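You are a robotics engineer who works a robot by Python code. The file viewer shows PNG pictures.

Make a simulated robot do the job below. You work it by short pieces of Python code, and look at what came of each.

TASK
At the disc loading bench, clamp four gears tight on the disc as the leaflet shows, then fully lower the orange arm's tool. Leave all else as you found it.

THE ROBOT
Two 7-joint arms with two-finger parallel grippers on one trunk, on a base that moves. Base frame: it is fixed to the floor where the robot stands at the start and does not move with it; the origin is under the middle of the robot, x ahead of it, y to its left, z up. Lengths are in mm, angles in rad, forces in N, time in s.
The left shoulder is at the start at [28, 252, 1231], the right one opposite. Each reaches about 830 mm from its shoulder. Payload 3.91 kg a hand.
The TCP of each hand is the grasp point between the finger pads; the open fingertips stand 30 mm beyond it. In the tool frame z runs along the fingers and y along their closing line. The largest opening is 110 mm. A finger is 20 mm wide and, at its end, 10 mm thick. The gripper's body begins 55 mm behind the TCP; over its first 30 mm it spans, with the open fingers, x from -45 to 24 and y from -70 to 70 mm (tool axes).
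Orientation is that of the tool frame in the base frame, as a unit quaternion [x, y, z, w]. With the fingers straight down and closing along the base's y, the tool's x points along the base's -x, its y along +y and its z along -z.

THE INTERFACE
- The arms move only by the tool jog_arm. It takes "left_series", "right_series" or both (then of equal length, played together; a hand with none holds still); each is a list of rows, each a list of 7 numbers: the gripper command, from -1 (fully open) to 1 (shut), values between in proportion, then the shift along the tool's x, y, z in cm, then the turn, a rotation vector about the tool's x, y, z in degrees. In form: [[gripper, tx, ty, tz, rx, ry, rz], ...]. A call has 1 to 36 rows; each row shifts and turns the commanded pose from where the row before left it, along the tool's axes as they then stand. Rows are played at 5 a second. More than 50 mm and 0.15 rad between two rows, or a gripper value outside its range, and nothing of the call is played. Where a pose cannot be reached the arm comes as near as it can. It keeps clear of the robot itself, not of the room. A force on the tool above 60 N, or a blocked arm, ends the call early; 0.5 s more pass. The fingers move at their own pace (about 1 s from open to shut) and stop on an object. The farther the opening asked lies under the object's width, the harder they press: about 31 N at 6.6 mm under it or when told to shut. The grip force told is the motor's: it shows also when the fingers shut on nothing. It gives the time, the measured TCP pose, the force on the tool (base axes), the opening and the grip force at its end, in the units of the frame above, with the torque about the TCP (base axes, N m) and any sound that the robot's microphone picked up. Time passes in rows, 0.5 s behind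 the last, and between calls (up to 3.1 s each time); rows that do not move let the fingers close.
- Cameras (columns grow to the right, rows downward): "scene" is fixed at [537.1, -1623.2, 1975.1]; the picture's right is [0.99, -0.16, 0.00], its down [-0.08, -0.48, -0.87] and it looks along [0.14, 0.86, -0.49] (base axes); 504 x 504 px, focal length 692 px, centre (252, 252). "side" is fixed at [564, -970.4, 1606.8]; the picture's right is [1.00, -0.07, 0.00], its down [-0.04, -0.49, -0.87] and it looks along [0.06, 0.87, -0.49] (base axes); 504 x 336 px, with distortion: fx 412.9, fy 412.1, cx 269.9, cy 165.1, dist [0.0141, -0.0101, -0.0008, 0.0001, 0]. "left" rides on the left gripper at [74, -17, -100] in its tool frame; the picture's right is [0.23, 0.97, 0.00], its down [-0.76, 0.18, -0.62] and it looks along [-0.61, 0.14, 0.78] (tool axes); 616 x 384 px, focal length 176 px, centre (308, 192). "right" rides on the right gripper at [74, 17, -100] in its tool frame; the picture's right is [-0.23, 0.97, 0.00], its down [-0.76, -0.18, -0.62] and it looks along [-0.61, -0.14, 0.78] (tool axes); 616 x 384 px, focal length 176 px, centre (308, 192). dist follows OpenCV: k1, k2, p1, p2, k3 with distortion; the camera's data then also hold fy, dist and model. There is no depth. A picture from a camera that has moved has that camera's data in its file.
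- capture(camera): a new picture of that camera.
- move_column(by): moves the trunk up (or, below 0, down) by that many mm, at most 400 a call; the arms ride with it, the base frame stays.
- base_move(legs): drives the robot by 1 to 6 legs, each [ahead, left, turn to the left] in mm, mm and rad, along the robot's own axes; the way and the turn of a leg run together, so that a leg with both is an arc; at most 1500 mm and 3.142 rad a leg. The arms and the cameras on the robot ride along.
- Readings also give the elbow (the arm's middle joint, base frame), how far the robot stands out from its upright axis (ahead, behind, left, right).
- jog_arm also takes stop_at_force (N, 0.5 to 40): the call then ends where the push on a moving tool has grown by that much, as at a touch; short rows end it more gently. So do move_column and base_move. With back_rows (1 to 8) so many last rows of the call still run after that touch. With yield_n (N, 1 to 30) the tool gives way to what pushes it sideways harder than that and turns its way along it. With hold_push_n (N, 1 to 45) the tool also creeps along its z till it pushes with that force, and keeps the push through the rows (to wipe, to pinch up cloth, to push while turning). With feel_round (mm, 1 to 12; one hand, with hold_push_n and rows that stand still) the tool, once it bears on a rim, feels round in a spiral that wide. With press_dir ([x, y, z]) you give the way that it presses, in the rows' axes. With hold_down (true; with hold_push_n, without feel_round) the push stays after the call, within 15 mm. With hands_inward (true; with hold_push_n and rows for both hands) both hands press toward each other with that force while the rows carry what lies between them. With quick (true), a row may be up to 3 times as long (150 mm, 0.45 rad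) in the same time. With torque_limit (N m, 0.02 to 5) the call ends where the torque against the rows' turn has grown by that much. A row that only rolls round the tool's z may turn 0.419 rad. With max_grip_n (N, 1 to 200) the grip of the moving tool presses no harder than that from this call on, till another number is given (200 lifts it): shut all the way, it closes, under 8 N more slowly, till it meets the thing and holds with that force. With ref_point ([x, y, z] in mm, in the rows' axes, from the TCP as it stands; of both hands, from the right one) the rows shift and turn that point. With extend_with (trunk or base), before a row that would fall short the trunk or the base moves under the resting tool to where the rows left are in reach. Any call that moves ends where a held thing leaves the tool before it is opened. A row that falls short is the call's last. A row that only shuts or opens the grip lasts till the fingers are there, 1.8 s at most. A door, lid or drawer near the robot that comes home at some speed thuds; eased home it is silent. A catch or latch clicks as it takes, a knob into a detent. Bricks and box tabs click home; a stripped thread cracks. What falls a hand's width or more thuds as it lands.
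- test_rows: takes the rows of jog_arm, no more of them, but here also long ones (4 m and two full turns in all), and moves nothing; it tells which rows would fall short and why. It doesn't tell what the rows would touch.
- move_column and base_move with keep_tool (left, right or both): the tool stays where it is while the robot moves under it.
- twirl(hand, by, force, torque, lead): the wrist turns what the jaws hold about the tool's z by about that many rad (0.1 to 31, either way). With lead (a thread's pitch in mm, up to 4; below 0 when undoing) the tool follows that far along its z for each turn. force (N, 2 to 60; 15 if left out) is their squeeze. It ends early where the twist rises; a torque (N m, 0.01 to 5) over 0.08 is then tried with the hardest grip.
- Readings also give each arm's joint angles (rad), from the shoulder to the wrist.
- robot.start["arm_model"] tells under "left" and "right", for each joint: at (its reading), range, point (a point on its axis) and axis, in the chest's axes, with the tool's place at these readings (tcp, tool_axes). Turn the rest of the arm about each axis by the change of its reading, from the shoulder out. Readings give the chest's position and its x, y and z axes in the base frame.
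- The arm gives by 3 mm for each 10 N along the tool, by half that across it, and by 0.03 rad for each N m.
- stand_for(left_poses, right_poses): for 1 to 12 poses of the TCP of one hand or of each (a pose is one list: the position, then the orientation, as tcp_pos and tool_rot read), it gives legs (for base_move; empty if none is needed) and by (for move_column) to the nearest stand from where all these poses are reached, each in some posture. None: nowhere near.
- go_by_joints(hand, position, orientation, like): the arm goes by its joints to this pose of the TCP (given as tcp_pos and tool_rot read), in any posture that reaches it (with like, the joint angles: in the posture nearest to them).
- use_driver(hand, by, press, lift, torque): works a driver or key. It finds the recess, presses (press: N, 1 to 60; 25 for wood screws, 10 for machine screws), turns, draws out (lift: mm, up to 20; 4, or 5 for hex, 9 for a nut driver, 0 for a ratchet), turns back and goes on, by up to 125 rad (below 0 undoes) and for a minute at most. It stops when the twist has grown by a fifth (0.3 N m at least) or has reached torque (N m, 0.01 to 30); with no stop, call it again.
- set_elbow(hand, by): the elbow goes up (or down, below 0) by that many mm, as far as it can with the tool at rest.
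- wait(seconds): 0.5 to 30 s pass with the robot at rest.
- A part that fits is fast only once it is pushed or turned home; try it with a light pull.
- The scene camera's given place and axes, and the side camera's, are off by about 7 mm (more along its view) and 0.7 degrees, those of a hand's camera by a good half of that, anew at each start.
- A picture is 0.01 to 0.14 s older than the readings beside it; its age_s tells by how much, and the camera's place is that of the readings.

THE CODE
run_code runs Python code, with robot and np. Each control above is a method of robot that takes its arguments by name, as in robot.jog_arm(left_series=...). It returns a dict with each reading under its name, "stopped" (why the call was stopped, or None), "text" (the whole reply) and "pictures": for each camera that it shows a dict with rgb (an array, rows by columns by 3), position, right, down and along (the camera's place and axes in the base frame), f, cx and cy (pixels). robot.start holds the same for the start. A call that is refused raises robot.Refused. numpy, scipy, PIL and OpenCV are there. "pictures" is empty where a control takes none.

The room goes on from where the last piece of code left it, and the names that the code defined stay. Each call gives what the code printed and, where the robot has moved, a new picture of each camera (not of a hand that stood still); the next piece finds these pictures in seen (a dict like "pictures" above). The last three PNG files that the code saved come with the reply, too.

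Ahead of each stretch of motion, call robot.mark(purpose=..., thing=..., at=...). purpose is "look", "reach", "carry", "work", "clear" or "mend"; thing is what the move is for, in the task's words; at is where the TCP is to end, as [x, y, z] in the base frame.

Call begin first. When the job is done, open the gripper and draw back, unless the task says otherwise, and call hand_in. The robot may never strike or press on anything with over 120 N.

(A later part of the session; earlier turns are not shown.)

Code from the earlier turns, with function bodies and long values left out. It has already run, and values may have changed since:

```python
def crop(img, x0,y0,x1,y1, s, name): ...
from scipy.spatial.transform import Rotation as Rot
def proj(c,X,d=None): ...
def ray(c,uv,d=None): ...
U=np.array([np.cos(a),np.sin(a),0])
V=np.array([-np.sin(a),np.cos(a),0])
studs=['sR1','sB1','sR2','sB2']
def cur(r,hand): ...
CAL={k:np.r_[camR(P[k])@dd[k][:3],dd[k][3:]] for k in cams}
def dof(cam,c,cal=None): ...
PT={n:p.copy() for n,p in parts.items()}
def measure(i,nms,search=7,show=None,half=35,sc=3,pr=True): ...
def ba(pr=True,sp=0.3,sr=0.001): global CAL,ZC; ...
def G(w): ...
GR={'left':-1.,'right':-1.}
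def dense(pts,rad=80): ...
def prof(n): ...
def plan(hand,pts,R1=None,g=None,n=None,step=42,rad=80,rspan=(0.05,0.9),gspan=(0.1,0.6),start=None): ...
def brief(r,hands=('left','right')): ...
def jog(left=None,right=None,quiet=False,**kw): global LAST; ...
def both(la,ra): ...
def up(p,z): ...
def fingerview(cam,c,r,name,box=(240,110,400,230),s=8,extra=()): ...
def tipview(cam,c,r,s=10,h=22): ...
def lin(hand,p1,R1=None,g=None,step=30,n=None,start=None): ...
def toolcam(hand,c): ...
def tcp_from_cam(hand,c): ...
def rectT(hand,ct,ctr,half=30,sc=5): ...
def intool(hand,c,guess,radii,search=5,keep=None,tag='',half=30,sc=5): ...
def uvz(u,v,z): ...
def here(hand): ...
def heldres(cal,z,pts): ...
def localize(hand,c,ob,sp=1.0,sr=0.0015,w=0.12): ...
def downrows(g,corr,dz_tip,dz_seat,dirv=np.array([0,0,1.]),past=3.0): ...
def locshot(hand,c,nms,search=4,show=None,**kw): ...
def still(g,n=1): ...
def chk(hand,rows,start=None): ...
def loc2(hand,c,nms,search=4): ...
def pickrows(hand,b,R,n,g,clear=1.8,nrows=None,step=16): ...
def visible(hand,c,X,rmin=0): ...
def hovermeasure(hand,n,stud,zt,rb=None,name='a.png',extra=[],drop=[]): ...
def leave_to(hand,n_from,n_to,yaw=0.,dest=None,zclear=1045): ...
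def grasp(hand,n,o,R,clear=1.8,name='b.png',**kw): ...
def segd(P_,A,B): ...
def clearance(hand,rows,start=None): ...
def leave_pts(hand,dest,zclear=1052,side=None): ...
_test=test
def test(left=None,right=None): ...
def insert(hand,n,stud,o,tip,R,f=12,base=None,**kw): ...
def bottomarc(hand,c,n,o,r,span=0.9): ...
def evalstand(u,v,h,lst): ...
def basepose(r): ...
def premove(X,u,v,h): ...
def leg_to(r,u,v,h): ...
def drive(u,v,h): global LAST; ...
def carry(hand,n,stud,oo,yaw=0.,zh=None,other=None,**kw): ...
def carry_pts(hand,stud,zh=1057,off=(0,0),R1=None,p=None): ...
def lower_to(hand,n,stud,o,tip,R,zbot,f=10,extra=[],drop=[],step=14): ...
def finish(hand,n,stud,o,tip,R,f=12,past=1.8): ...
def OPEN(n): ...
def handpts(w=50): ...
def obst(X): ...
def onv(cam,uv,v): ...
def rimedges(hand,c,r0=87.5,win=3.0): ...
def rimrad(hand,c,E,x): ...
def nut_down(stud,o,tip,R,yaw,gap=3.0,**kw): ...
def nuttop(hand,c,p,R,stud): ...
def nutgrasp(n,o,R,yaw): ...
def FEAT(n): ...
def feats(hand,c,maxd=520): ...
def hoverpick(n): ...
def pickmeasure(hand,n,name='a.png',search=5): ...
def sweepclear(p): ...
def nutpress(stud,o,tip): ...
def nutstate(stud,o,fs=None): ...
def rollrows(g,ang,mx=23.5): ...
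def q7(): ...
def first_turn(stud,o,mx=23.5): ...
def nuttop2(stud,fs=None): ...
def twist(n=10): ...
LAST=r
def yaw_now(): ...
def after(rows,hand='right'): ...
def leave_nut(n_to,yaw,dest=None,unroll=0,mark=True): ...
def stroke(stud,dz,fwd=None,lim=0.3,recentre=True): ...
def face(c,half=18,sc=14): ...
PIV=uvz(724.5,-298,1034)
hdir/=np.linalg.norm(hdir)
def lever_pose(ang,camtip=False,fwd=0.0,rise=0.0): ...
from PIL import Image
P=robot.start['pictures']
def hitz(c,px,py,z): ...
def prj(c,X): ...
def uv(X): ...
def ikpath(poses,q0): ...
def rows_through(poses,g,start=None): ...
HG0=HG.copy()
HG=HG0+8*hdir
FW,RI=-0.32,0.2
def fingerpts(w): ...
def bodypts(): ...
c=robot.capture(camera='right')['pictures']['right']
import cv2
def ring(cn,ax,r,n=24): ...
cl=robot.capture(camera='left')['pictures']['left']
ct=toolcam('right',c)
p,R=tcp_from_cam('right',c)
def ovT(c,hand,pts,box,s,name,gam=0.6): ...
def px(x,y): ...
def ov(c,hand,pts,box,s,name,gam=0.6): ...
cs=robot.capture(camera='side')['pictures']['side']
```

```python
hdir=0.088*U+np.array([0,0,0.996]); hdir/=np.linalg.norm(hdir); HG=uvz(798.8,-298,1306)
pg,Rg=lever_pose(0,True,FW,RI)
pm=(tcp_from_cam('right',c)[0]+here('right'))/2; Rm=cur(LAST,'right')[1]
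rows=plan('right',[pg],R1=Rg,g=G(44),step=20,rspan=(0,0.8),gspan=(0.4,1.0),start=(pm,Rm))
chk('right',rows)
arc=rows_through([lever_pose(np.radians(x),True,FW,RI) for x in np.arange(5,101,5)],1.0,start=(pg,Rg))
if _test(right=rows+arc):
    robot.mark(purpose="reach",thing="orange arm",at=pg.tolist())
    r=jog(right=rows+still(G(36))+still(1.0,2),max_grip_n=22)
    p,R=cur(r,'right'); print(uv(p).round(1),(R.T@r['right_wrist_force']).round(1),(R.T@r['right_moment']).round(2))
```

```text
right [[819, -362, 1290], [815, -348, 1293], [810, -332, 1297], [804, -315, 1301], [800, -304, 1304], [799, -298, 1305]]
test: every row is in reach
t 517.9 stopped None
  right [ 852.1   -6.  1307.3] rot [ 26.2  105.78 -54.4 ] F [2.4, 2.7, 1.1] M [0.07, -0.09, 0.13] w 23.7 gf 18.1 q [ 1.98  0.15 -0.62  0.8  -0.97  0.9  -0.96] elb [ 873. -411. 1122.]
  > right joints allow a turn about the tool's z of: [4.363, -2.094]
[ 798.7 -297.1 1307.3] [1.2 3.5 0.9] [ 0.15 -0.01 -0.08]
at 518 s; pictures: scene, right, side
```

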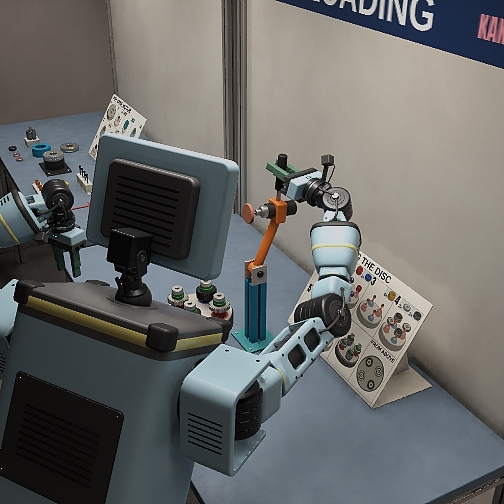

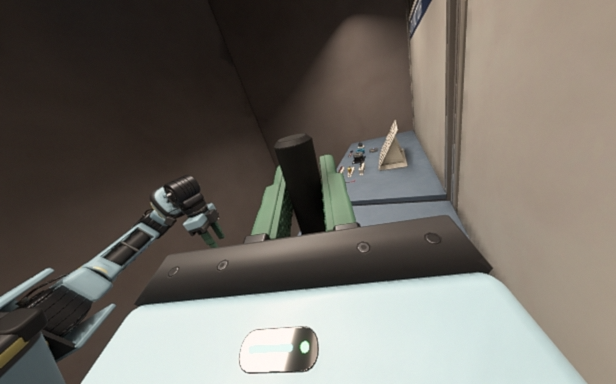

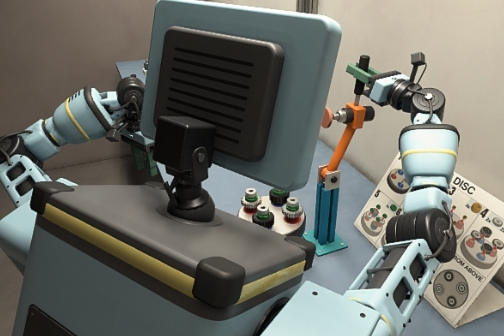

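```python
def LP(x): return lever_pose(np.radians(x),True,FW,RI)
def arcrows(x0,xs): return rows_through([LP(x) for x in xs],1.0,start=LP(x0))
def lever_state():
    p,R=cur(LAST,'right'); d=uv(p-PIV); d0=uv(HG-PIV)
    ang=np.degrees(np.arctan2(d0[0],d0[2])-np.arctan2(d[0],d[2])); rad=np.hypot(d[0],d[2])
    er=(d[0]*U+np.array([0,0,d[2]]))/rad; et=np.cross(-V,er); F=np.array(LAST['right_wrist_force'])
    print('  ang',round(ang,1),'rad',round(rad,1),'v',round(p@V,1),'F tang/rad/V',round(F@et,1),round(F@er,1),round(F@V,1),'M',(R.T@LAST['right_moment']).round(2),'w',LAST['right_width'],[l for l in LAST['text'].split('\n') if 'sound' in l or 'click' in l or 'thud' in l]); return ang
lever_state()
robot.mark(purpose="work",thing="orange arm",at=LP(95)[0].tolist())
r=jog(right=arcrows(0,[1,2.5,4.5,7,9.5,12,15]),stop_at_force=25); ANG=lever_state()
```

```text
ang 0.1 rad 283.2 v -297.1 F tang/rad/V -2.8 1.9 1.7 M [ 0.15 -0.01 -0.08] w 23.7 []
t 521.2 stopped None
  right [ 787.4  -30.  1314.2] rot [ 34.3   96.06 -45.16] F [2.6, 3.3, -0.8] M [-0.17, 0.16, -0.05] w 23.7 gf 19.0 q [ 1.95  0.22 -0.72  1.13 -1.09  0.79 -0.9 ] elb [ 890. -427. 1110.]
  > right joints allow a turn about the tool's z of: [4.887, -2.094]
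  ang 14.2 rad 280.2 v -297.5 F tang/rad/V -3.6 -0.7 2.2 M [-0.08 -0.04  0.22] w 23.7 []
at 521 s; pictures: scene, right, side
```

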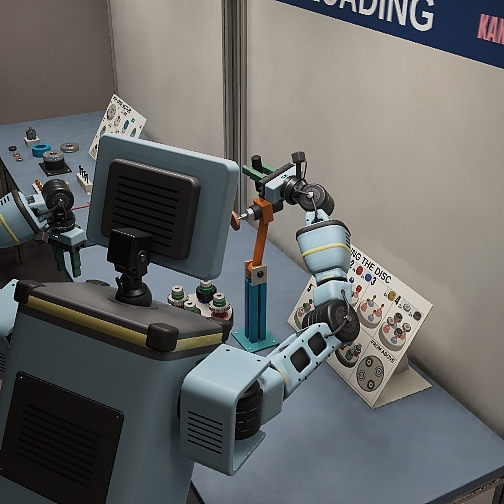

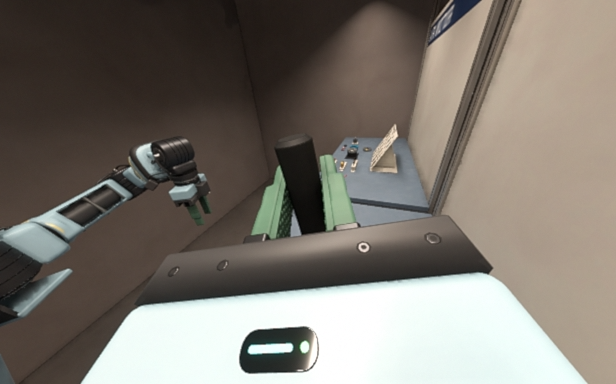

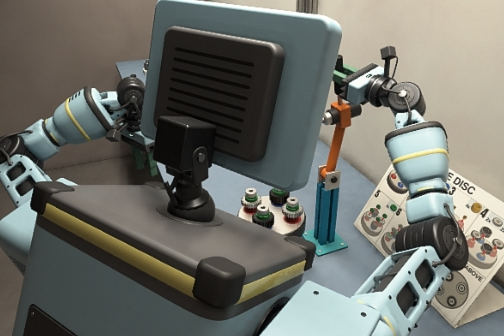

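```python
w=np.array([1,2,3.2]+[4.2]*12+[3.2,2,1]); xs=15+np.cumsum(w)*(78-15)/w.sum()
rows=arcrows(15,xs)
if _test(right=rows+arcrows(78,[85,90,95,100])):
    r=jog(right=rows); ANG=lever_state()
    cl=robot.capture(camera='left')['pictures']['left']; Image.fromarray(cl['rgb']).resize((1232,768),Image.LANCZOS).save('a.png')
```

```text
test: every row is in reach
t 525.2 stopped None
  right [ 546.7 -115.  1163.3] rot [59.17 47.94 -3.96] F [-2.7, 7.5, -0.1] M [-0.11, 0.11, -0.04] w 24.0 gf 19.1 q [ 2.    0.28 -1.24  1.97 -2.17  0.68 -0.55] elb [ 896. -434. 1113.]
  > right joints allow a turn about the tool's z of: [3.665, -3.491]
  ang 77.9 rad 281.5 v -295.0 F tang/rad/V 0.1 -0.1 8.0 M [ 0.02 -0.01  0.16] w 24.0 []
at 525 s; pictures: scene, right, side, a.png
```

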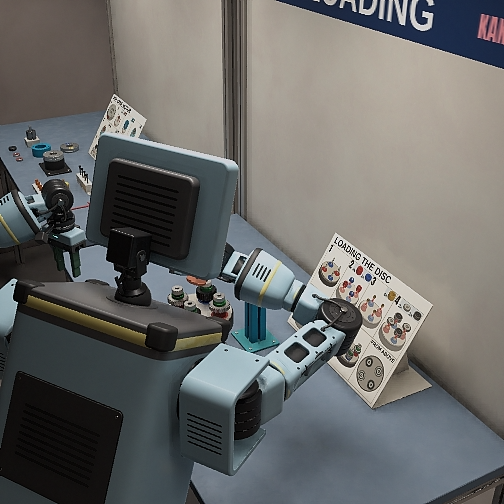

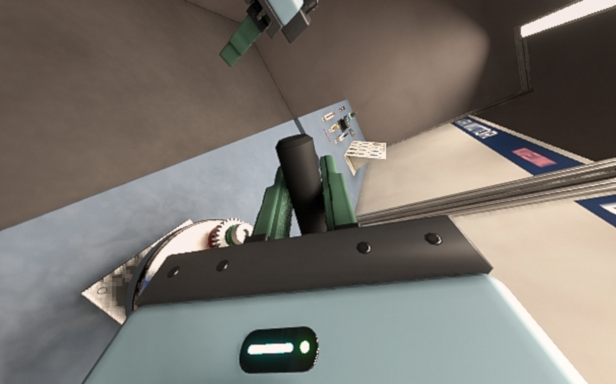

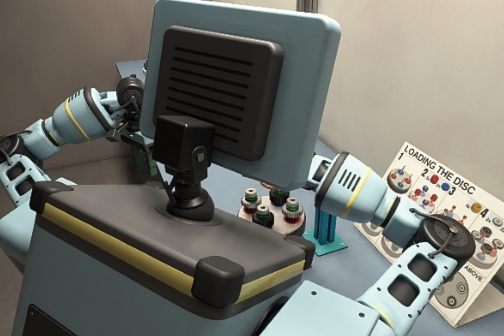

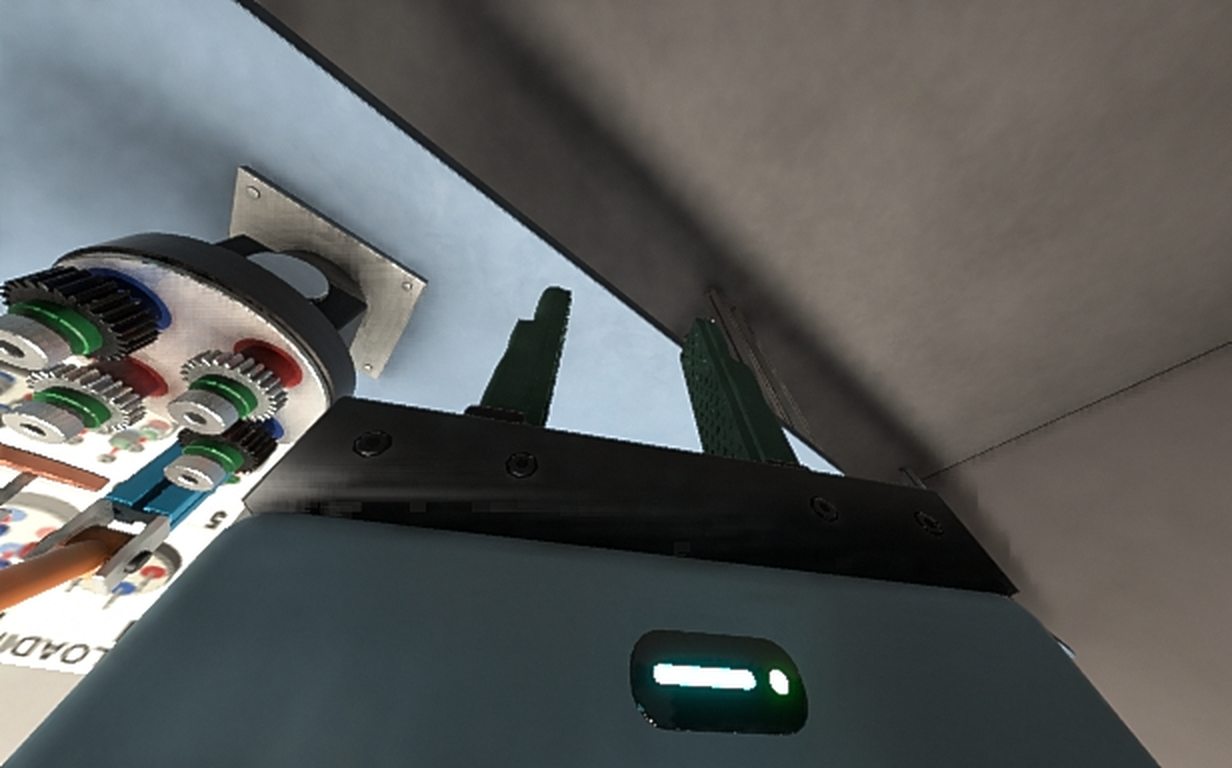

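```python
xs=list(np.arange(79,91.1,1.0))+list(np.arange(91.4,99.1,0.4))
def LPv(x): 
    p,R=LP(x); return p+V*1.5*np.clip((x-78)/4,0,1),R
rows=rows_through([LPv(x) for x in xs],1.0,start=LP(78)); print(len(rows))
r=jog(right=rows,stop_at_force=11); ANG=lever_state(); print(r['text'][-400:])
cl=robot.capture(camera='left')['pictures']['left']; crop(cl['rgb'],0,110,200,330,5,'a.png')
cs=robot.capture(camera='side')['pictures']['side']; crop(cs['rgb'],225,150,355,250,8,'b.png')
```

```text
33
t 531.8 stopped stopped in row 30 (right hand): the force on the tool changed by as much as was asked; the commanded pose now lies on the row's line, as far along as the tool got
  right [ 519.7 -124.7 1077. ] rot [64.17 32.72  7.58] F [0.1, -0.7, 0.2] M [-0.06, 0.44, -0.06] w 24.0 gf 18.9 q [ 1.91  0.23 -1.4   2.05 -2.53  0.79 -0.59] elb [ 882. -422. 1081.]
  > right joints allow a turn about the tool's z of: [2.967, -3.142]
  > stopped in row 30 (right hand): the force on the tool changed by as much as was asked; the commanded pose now lies on the row's line, as far along as the tool got
  ang 96.5 rad 282.1 v -294.9 F tang/rad/V -0.2 0.2 -0.7 M [-0.17  0.08  0.41] w 24.0 []
, up): [-389.0, 125.0]
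robot x, y, heading: [407.0, -561.8, 0.934]
stands out: [459.0, 295.0, 645.0, 363.0]
chest position: [436.4, -524.3, 1133.6]
chest axes: [[0.5255, 0.7113, -0.4668], [-0.8043, 0.5943, 0.0], [0.2774, 0.3754, 0.8844]]
stopped in row 30 (right hand): the force on the tool changed by as much as was asked; the commanded pose now lies on the row's line, as far along as the tool got
at 532 s; pictures: scene, right, side, a.png, b.png
```

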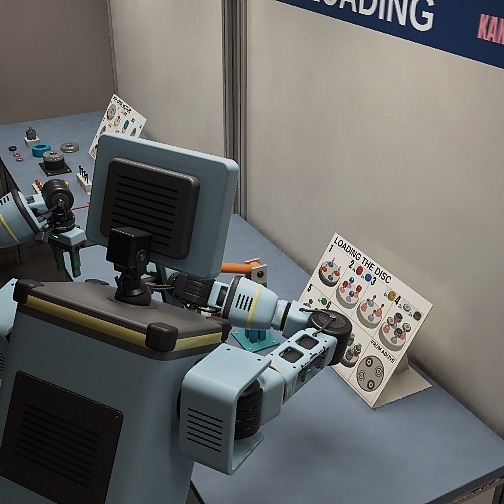

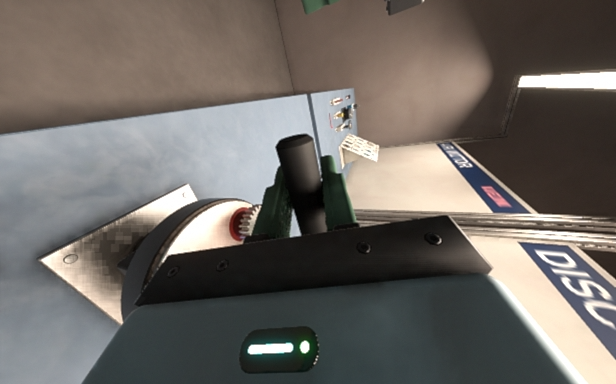

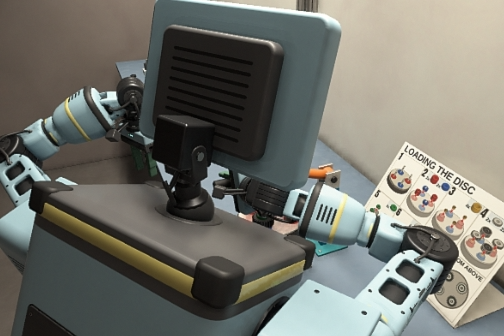

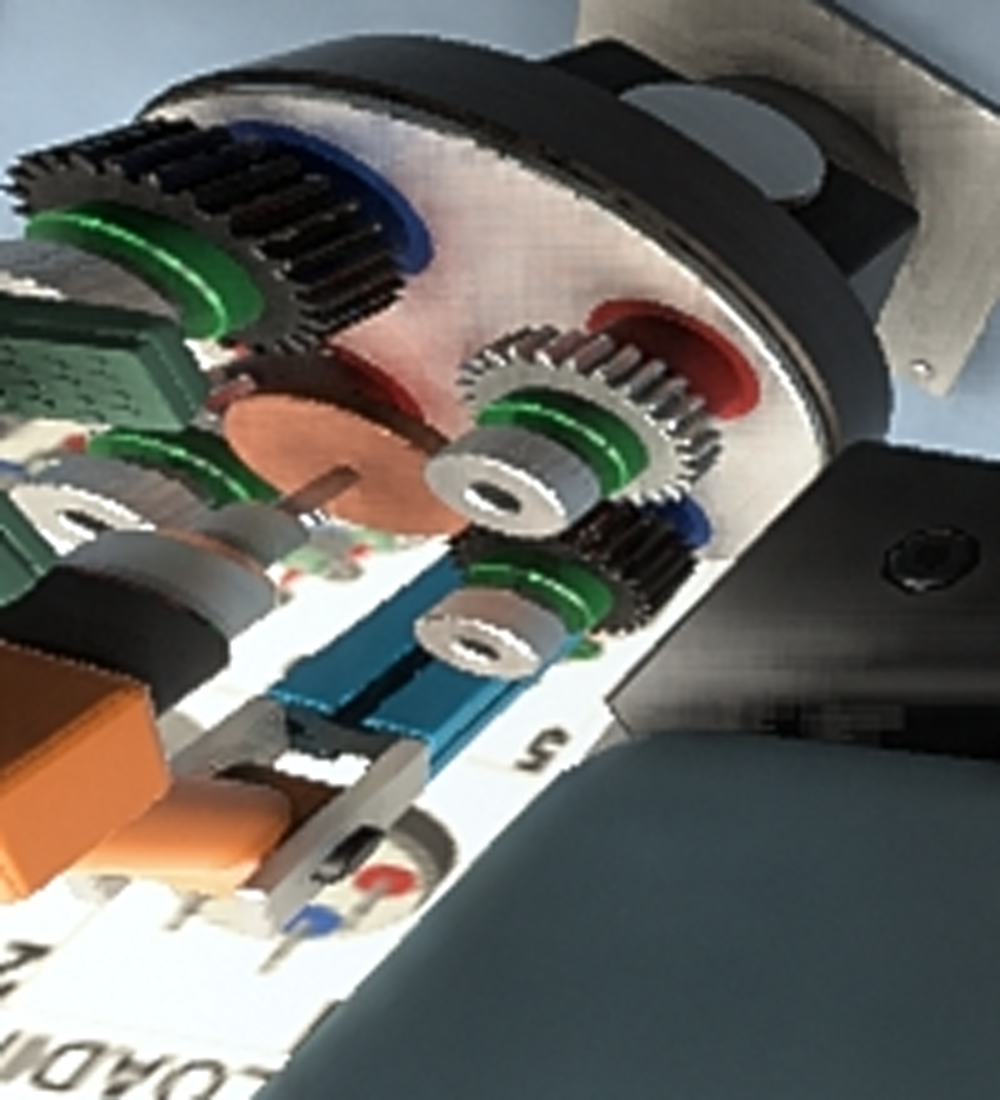

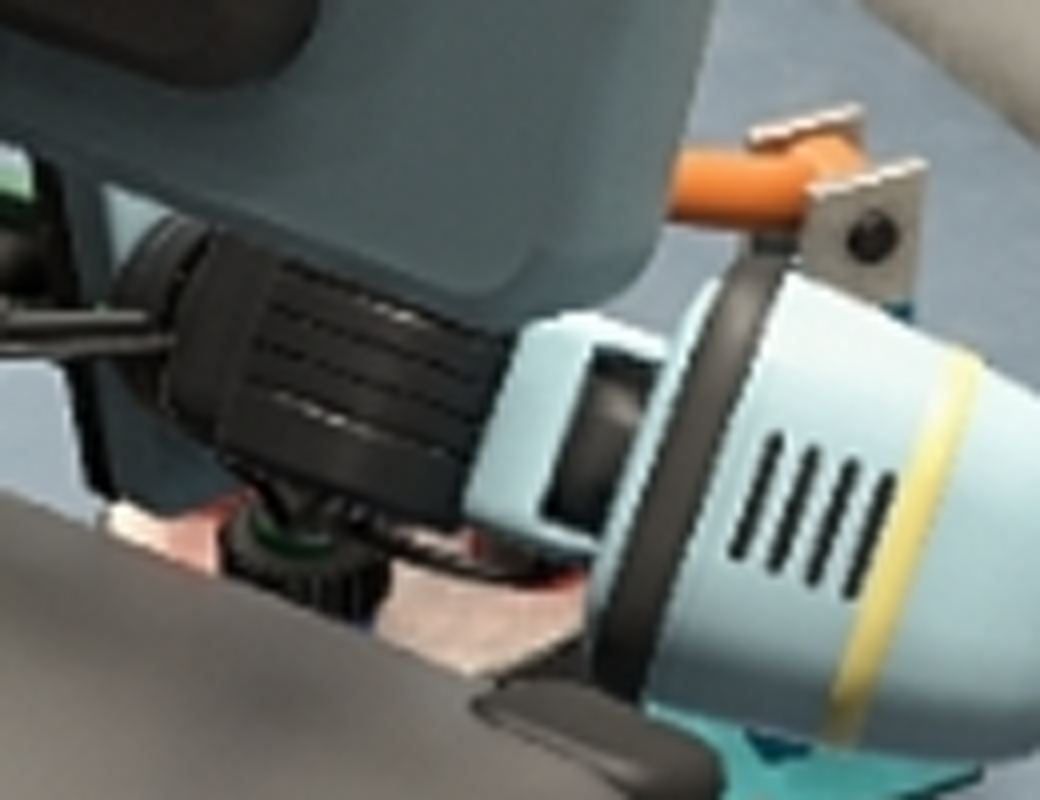

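```python
for nm,(x,y) in {'wheel top centre':(340,470),'collet':(255,530),'chuck':(165,580)}.items():
    o_,d_=ray(cl,(x/5,110+y/5),dof('left',cl)); X=o_+d_*((-296.5-o_@V)/(d_@V)); print(nm,uv(X).round(1))
Zv=np.array([0,0,1.])
def hring(cn,r,n=28): return [cn+r*(np.cos(t)*U+np.sin(t)*V) for t in np.linspace(0,6.283,n,endpoint=False)]
pts=sum([hring(up(PT[s_],1010.5),14.6,14) for s_ in studs],[])+hring(uvz(556.5,-297.5,992),30)
ov(cl,'left',pts,(0,140,170,290),6,'a.png',0.9)
p,R=cur(LAST,'right'); X=p+bodypts()@R.T
print('nut clearance',np.hypot(np.maximum(np.linalg.norm((X-PT['sB1'])[:,:2],axis=1)-15,0),np.maximum(X[:,2]-1011,0)).min())
print('hand turned',np.degrees(Rot.from_matrix(R@Rg.T).as_rotvec()@np.c_[U,V,Zv]).round(2))
cs=robot.capture(camera='scene')['pictures']['scene']; crop(cs['rgb'],140,240,290,350,7,'b.png')
```

```text
wheel top centre [ 552.7 -296.5  999.1]
collet [ 555.4 -296.5 1019.1]
chuck [ 552.6 -296.5 1037.2]
nut clearance 17.86641133321278
hand turned [ -0.14 -96.12  -0.36]
at 532 s; pictures: a.png, b.png
```

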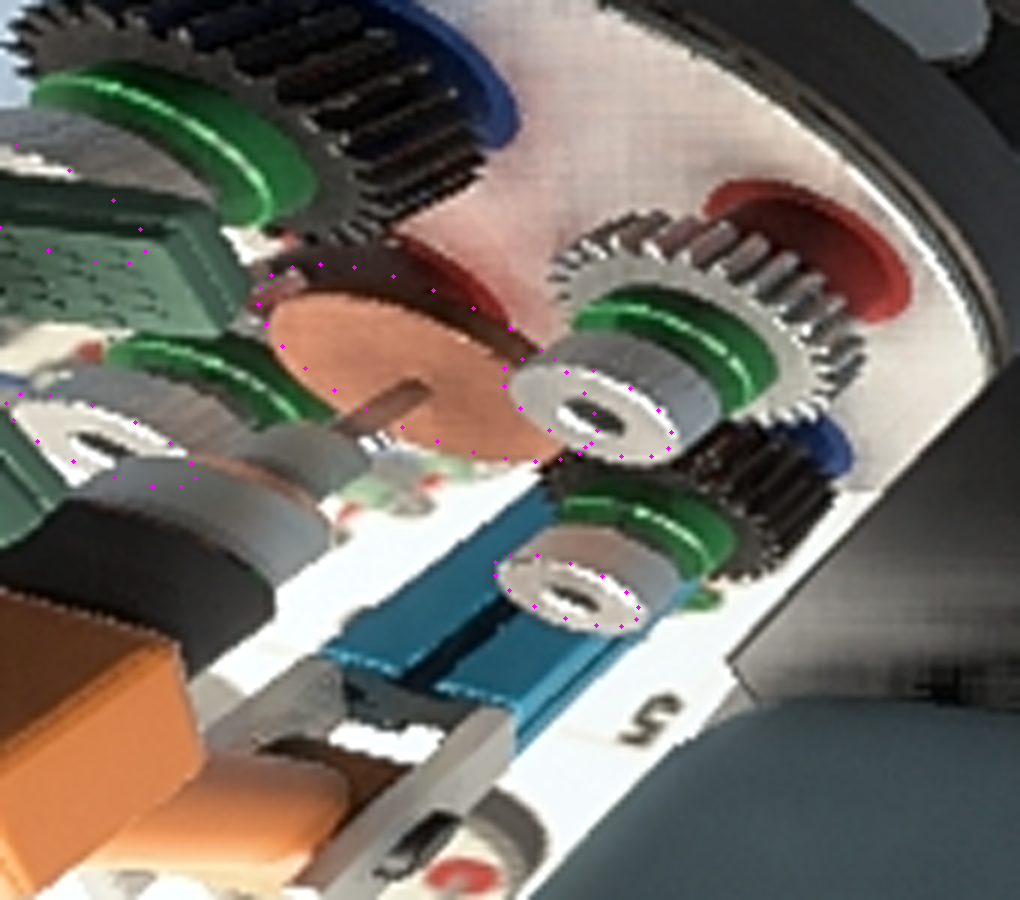

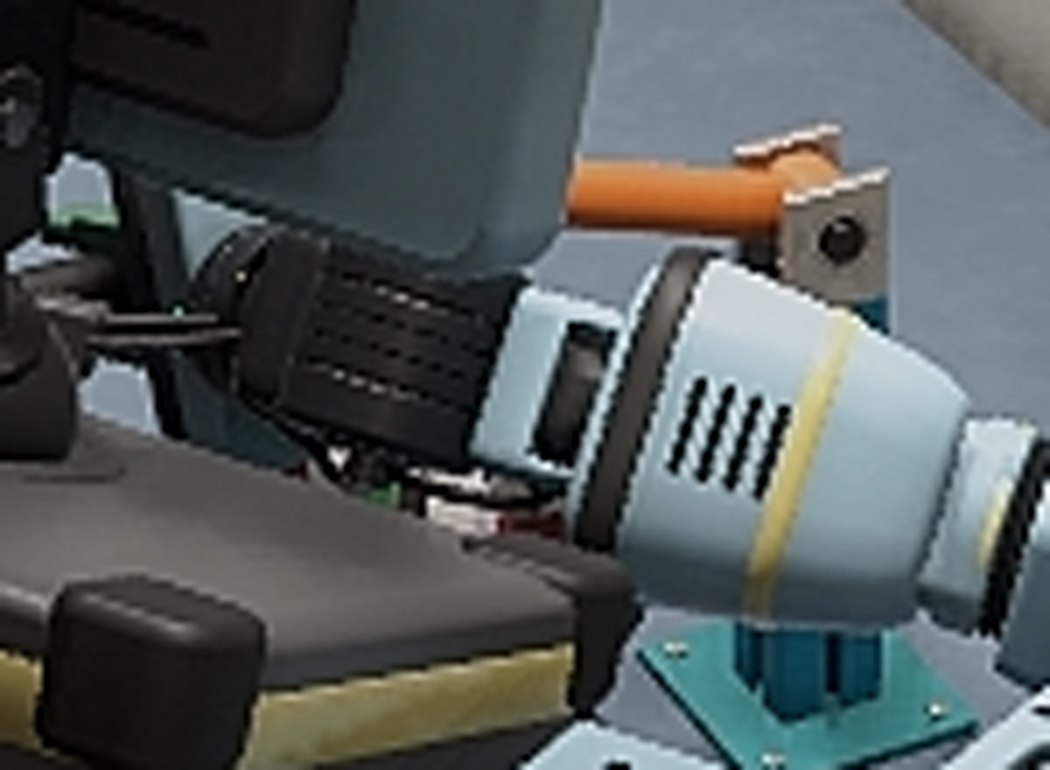

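```python
rows=rows_through([LP(96.5+0.2*i) for i in range(1,13)],1.0,start=LP(96.5))
for x in rows: x[4:7]=[0.,0.,0.]
r=jog(right=rows,stop_at_force=9); ANG=lever_state()
cl2=robot.capture(camera='left')['pictures']['left']
ov(cl2,'left',pts,(0,140,170,290),6,'a.png',0.9)
```

```text
t 533.4 stopped stopped in row 5 (right hand): the force on the tool changed by as much as was asked; the commanded pose now lies on the row's line, as far along as the tool got
  right [ 519.8 -124.7 1077. ] rot [64.25 32.36  7.7 ] F [0.3, 2.7, 0.0] M [-0.03, 0.45, -0.04] w 24.0 gf 19.3 q [ 1.91  0.23 -1.4   2.06 -2.53  0.8  -0.59] elb [ 882. -422. 1081.]
  > right joints allow a turn about the tool's z of: [2.967, -3.142]
  > stopped in row 5 (right hand): the force on the tool changed by as much as was asked; the commanded pose now lies on the row's line, as far along as the tool got
  ang 96.5 rad 282.0 v -295.0 F tang/rad/V -0.2 -1.2 2.4 M [-0.2   0.09  0.39] w 24.0 []
at 533 s; pictures: scene, side, a.png
```

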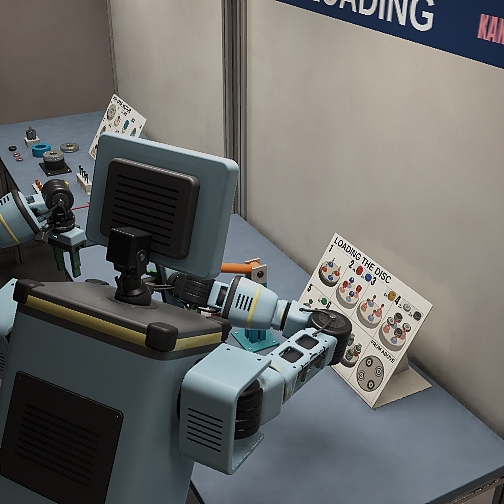

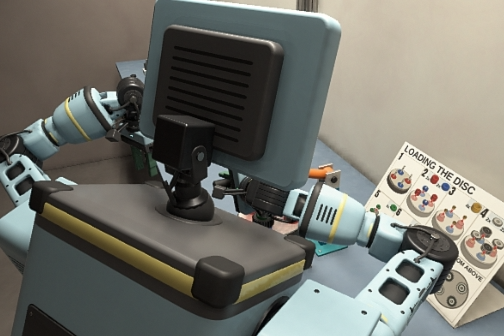

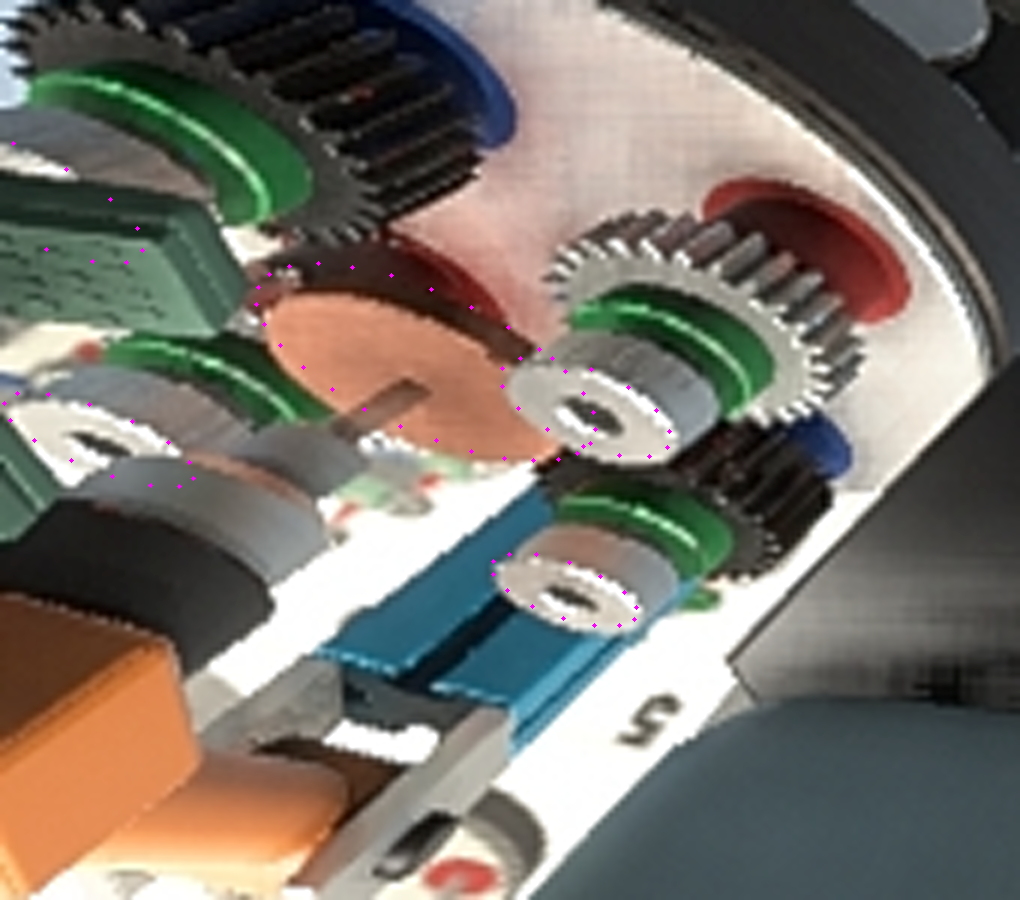

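```python
p0,R0=cur(LAST,'right'); gsave=GR['right']; g1=G(48); GR['right']=g1
Rend=Rot.from_rotvec(-U*0.35).as_matrix()@R0
endp=uvz(570,-500,1130)
rows=still(g1)+plan('right',[p0-R0[:,2]*85,endp],R1=Rend,g=-1.0,rad=50,step=30,rspan=(0.35,1.0),gspan=(0.45,0.9))
GR['right']=gsave
chk('right',rows); print(uv(Rend[:,2]).round(2))
p,R=p0,R0
for i,x in enumerate(rows):
    p=p+R@np.array(x[1:4])*10; R=R@Rot.from_rotvec(np.radians(x[4:7])).as_matrix()
    w_=(1-x[0])*55; X=p+np.r_[bodypts(),fingerpts(w_)]@R.T; Q=np.c_[X@U,X@V,X[:,2]]
    print(i,round(w_),'stacks',int(obst(X)['stacks'].min()),'handle',int((segd(Q,[408,-296,1080],[540,-296,1080])-12).min()),'head',int((segd(Q,[556,-296,1000],[556,-296,1135])-30).min()))
print(_test(right=rows))
```

```text
right [[446, -295, 1077], [448, -305, 1080], [452, -325, 1087], [458, -351, 1095], [469, -375, 1102], [483, -398, 1108], [500, -418, 1113], [517, -439, 1117], [535, -459, 1121], [552, -480, 1126], [564, -493, 1129], [570, -500, 1130]]
[-0.18  0.77 -0.61]
0 48 stacks 13 handle 9 head 33
1 48 stacks 17 handle 10 head 36
2 48 stacks 33 handle 9 head 48
3 48 stacks 45 handle 21 head 64
4 48 stacks 49 handle 42 head 61
5 49 stacks 55 handle 62 head 61
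6 64 stacks 63 handle 82 head 62
7 79 stacks 81 handle 100 head 68
8 94 stacks 106 handle 117 head 79
9 109 stacks 132 handle 134 head 92
10 110 stacks 145 handle 146 head 105
11 110 stacks 152 handle 152 head 111
test: every row is in reach
True
at 533 s; pictures: scene, side
```

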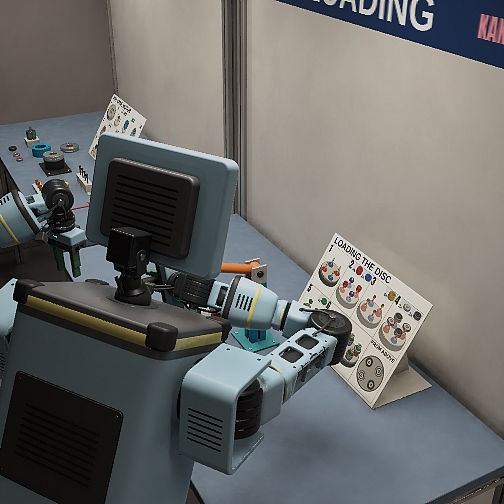

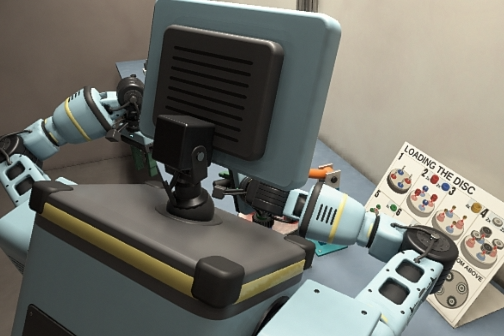

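```python
robot.mark(purpose="clear",thing="orange arm",at=endp.tolist())
r=jog(right=rows,max_grip_n=200)
print([l for l in r['text'].split('\n') if 'sound' in l or 'thud' in l or 'click' in l])
cl3=robot.capture(camera='left')['pictures']['left']; ov(cl3,'left',pts,(0,140,170,290),6,'a.png',0.9)
cr3=robot.capture(camera='right')['pictures']['right']; Image.fromarray(cr3['rgb']).resize((1232,768),Image.LANCZOS).save('b.png')
cs=robot.capture(camera='side')['pictures']['side']; crop(cs['rgb'],205,130,365,260,7,'c.png')
```

```text
t 536.4 stopped None
  right [ 708.2 -275.1 1133.8] rot [45.08 25.78  6.88] F [0.0, 0.4, 0.8] M [0.01, -0.03, 0.0] w 108.3 gf 0.0 q [ 2.21  0.92 -1.29  2.28 -1.43  0.92 -1.22] elb [ 978. -628. 1168.]
  > right joints allow a turn about the tool's z of: [4.363, -1.745]
[]
at 536 s; pictures: scene, right, side, a.png, b.png, c.png
```

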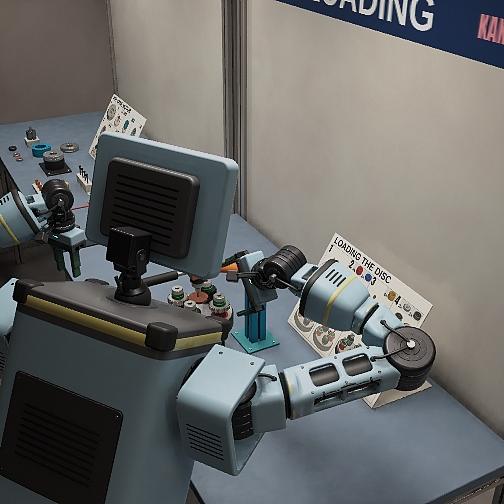

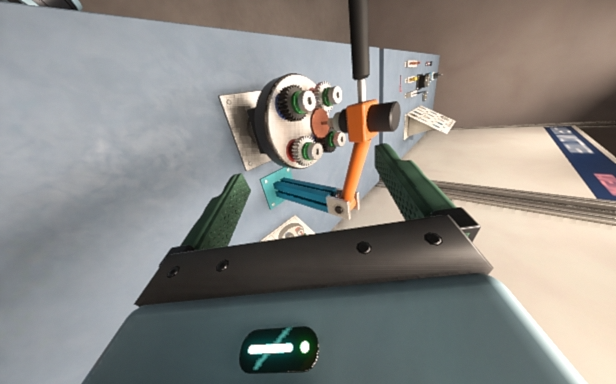

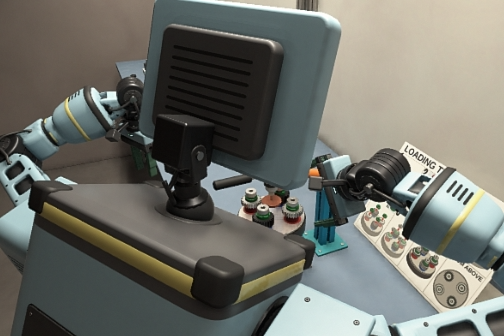

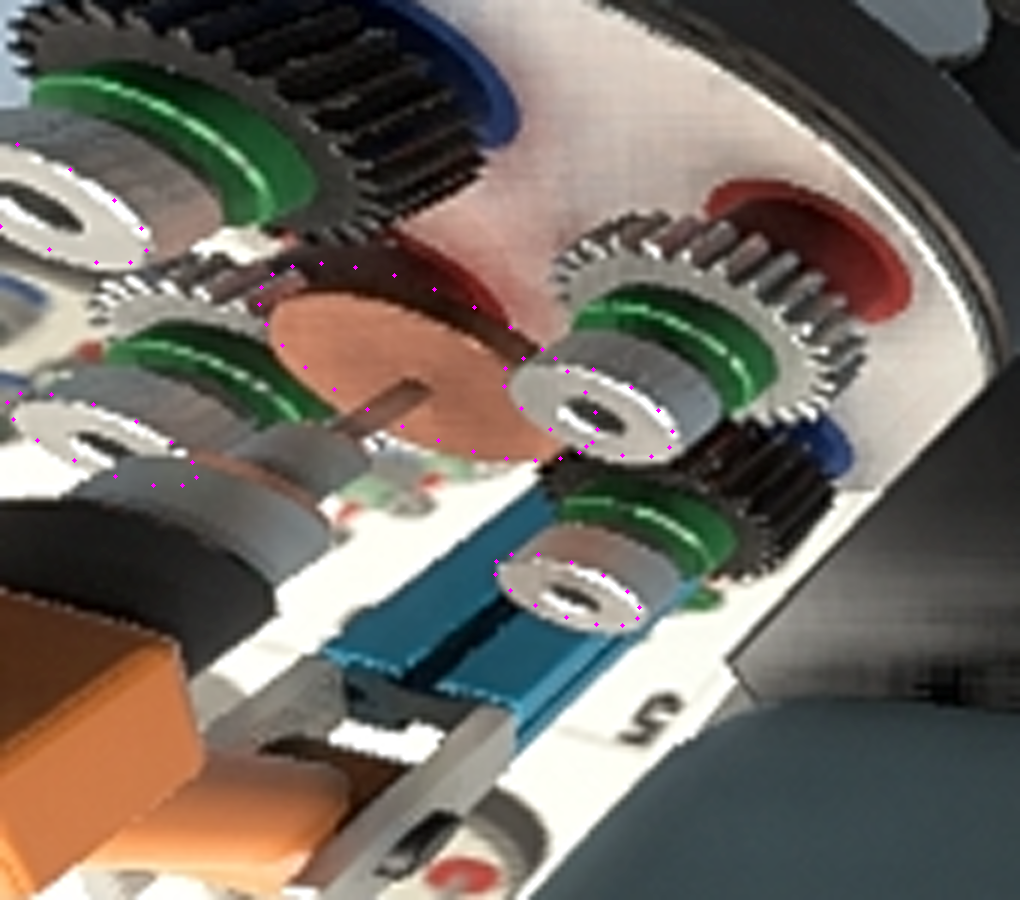

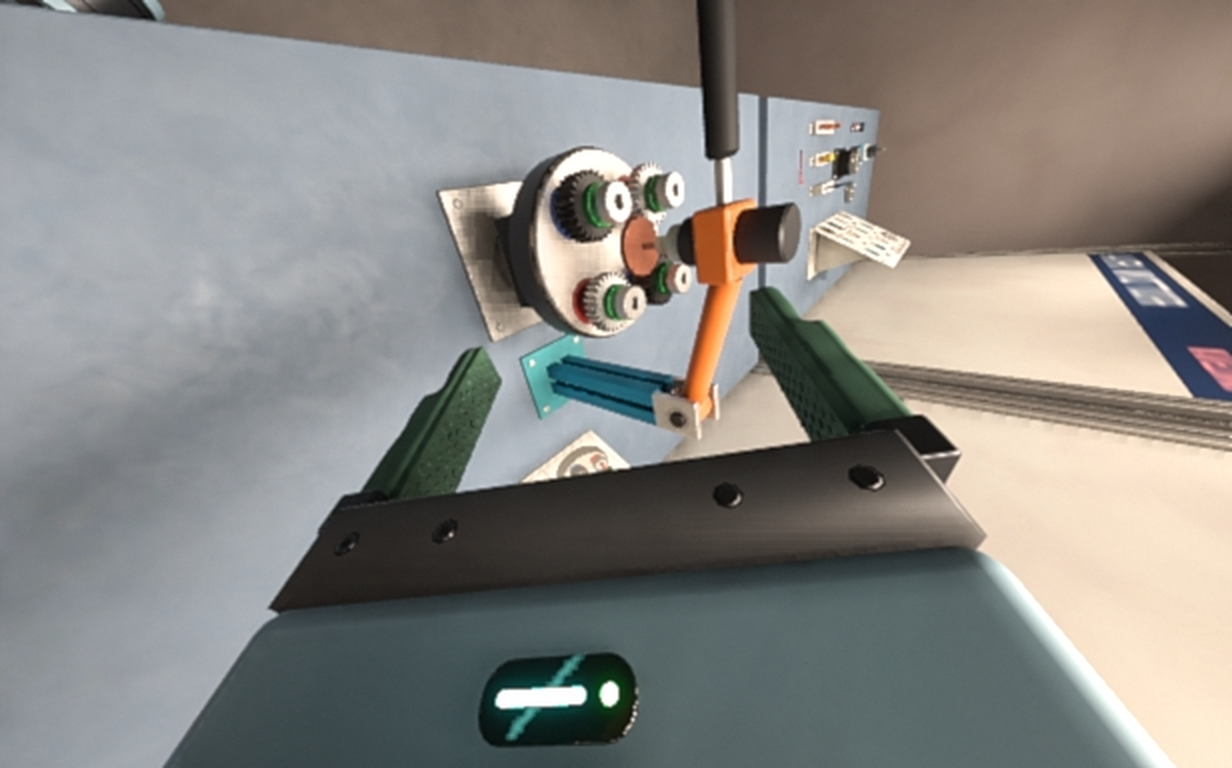

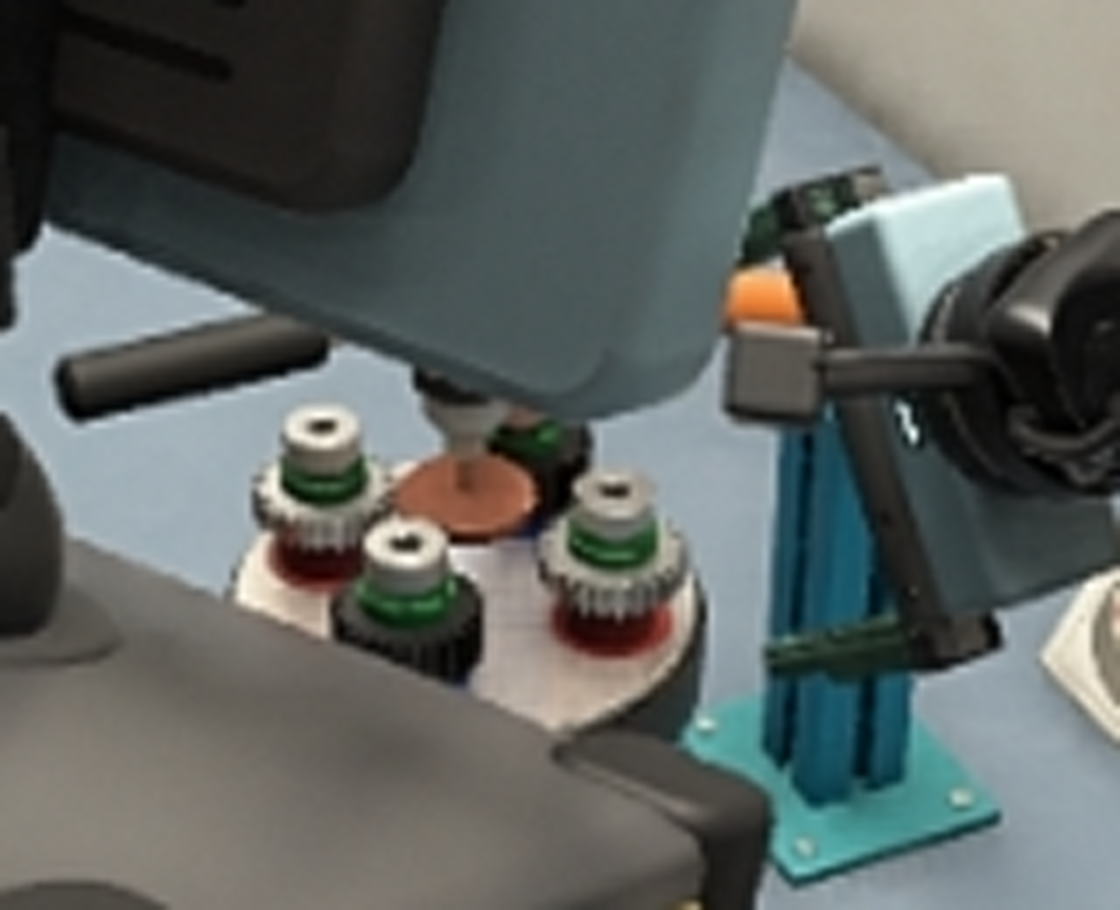

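```python
cr4=robot.capture(camera='right')['pictures']['right']; cs=robot.capture(camera='side')['pictures']['side']
for nm,c_,cam,(x,y) in [('handle tip',cs,'side',(205+68/7,130+388/7)),('handle root',cs,'side',(205+322/7,130+336/7)),('wheel',cs,'side',(205+467/7,130+488/7)),('rod out',cr4,'right',(361,79.5)),('handle far',cr4,'right',(357.5,1)),('wheel',cr4,'right',(321,123.3))]:
    o_,d_=ray(c_,(x,y),dof(cam,c_)); X=o_+d_*((-297-o_@V)/(d_@V)); print(nm,cam,uv(X).round(1))
pts2=sum([hring(up(PT[s_],1010.5),14.6,14) for s_ in studs],[])
ov(cr4,'right',pts2,(250,60,410,220),6,'a.png',0.9)
sc=robot.capture(camera='scene')['pictures']['scene']
M=Image.new('RGB',(1512,756))
for i,x in enumerate([P['scene']['rgb'],sc['rgb']]): M.paste(Image.fromarray(x).resize((756,756),Image.LANCZOS),(756*i,0))
M.save('b.png')
```

```text
handle tip side [ 408.7 -297.  1080.7]
handle root side [ 501.6 -297.  1077.9]
wheel side [ 557.5 -297.   997.2]
rod out right [ 501.4 -297.  1077.6]
handle far right [ 418.6 -297.  1077.2]
wheel right [ 556.1 -297.   994. ]
at 536 s; pictures: a.png, b.png
```

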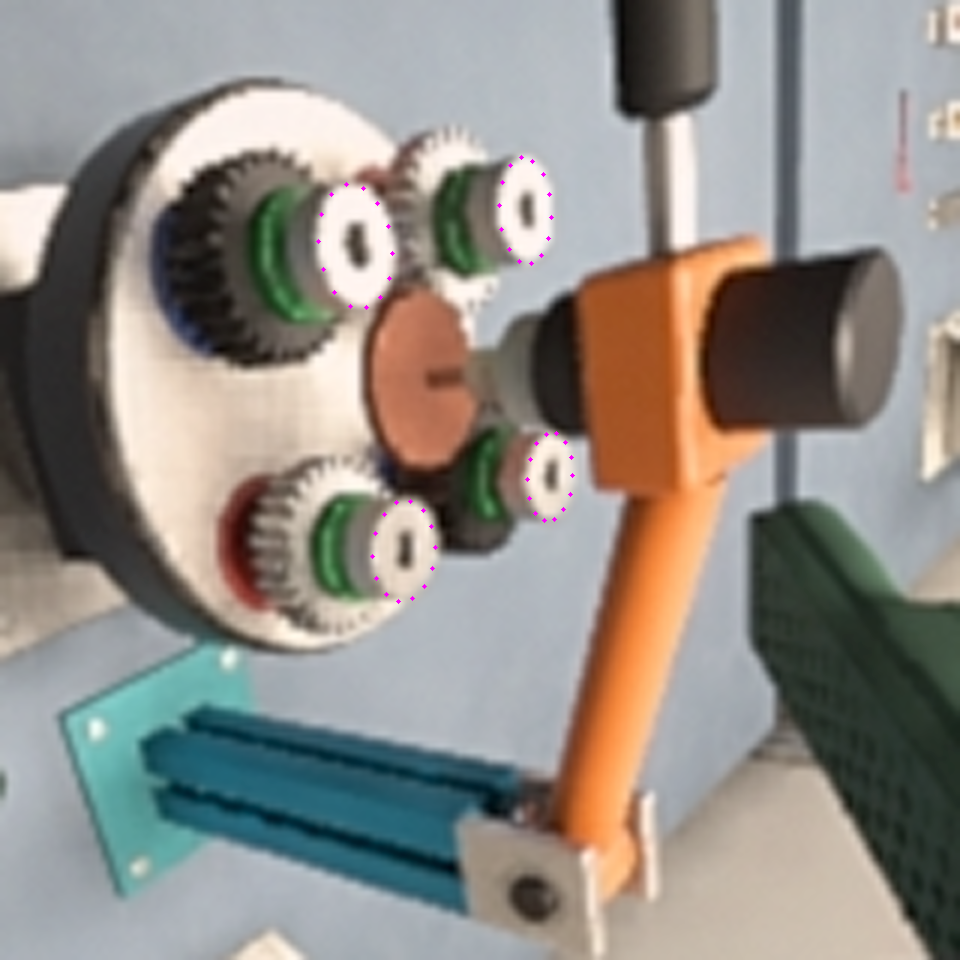

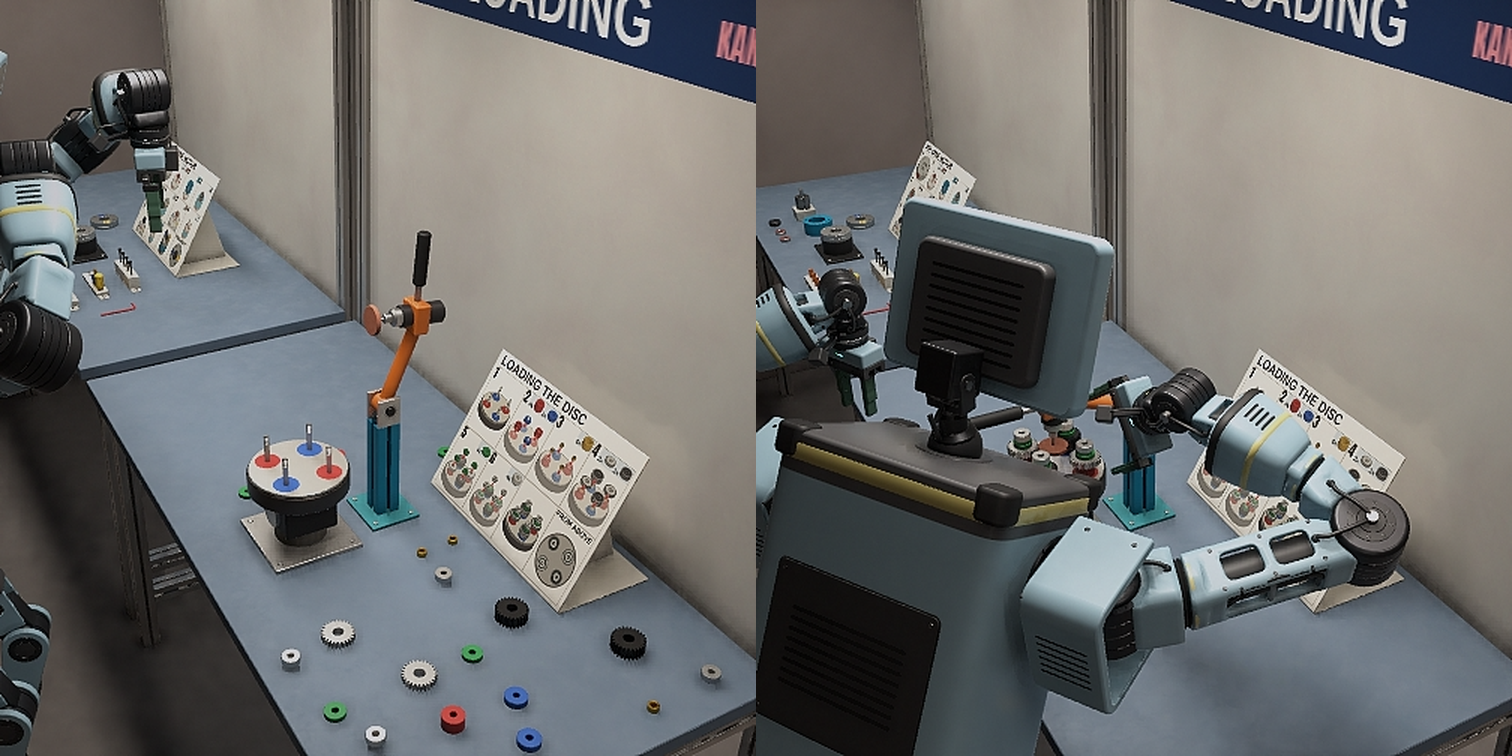

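Request:
hand_in()

```text
Handed in.
```

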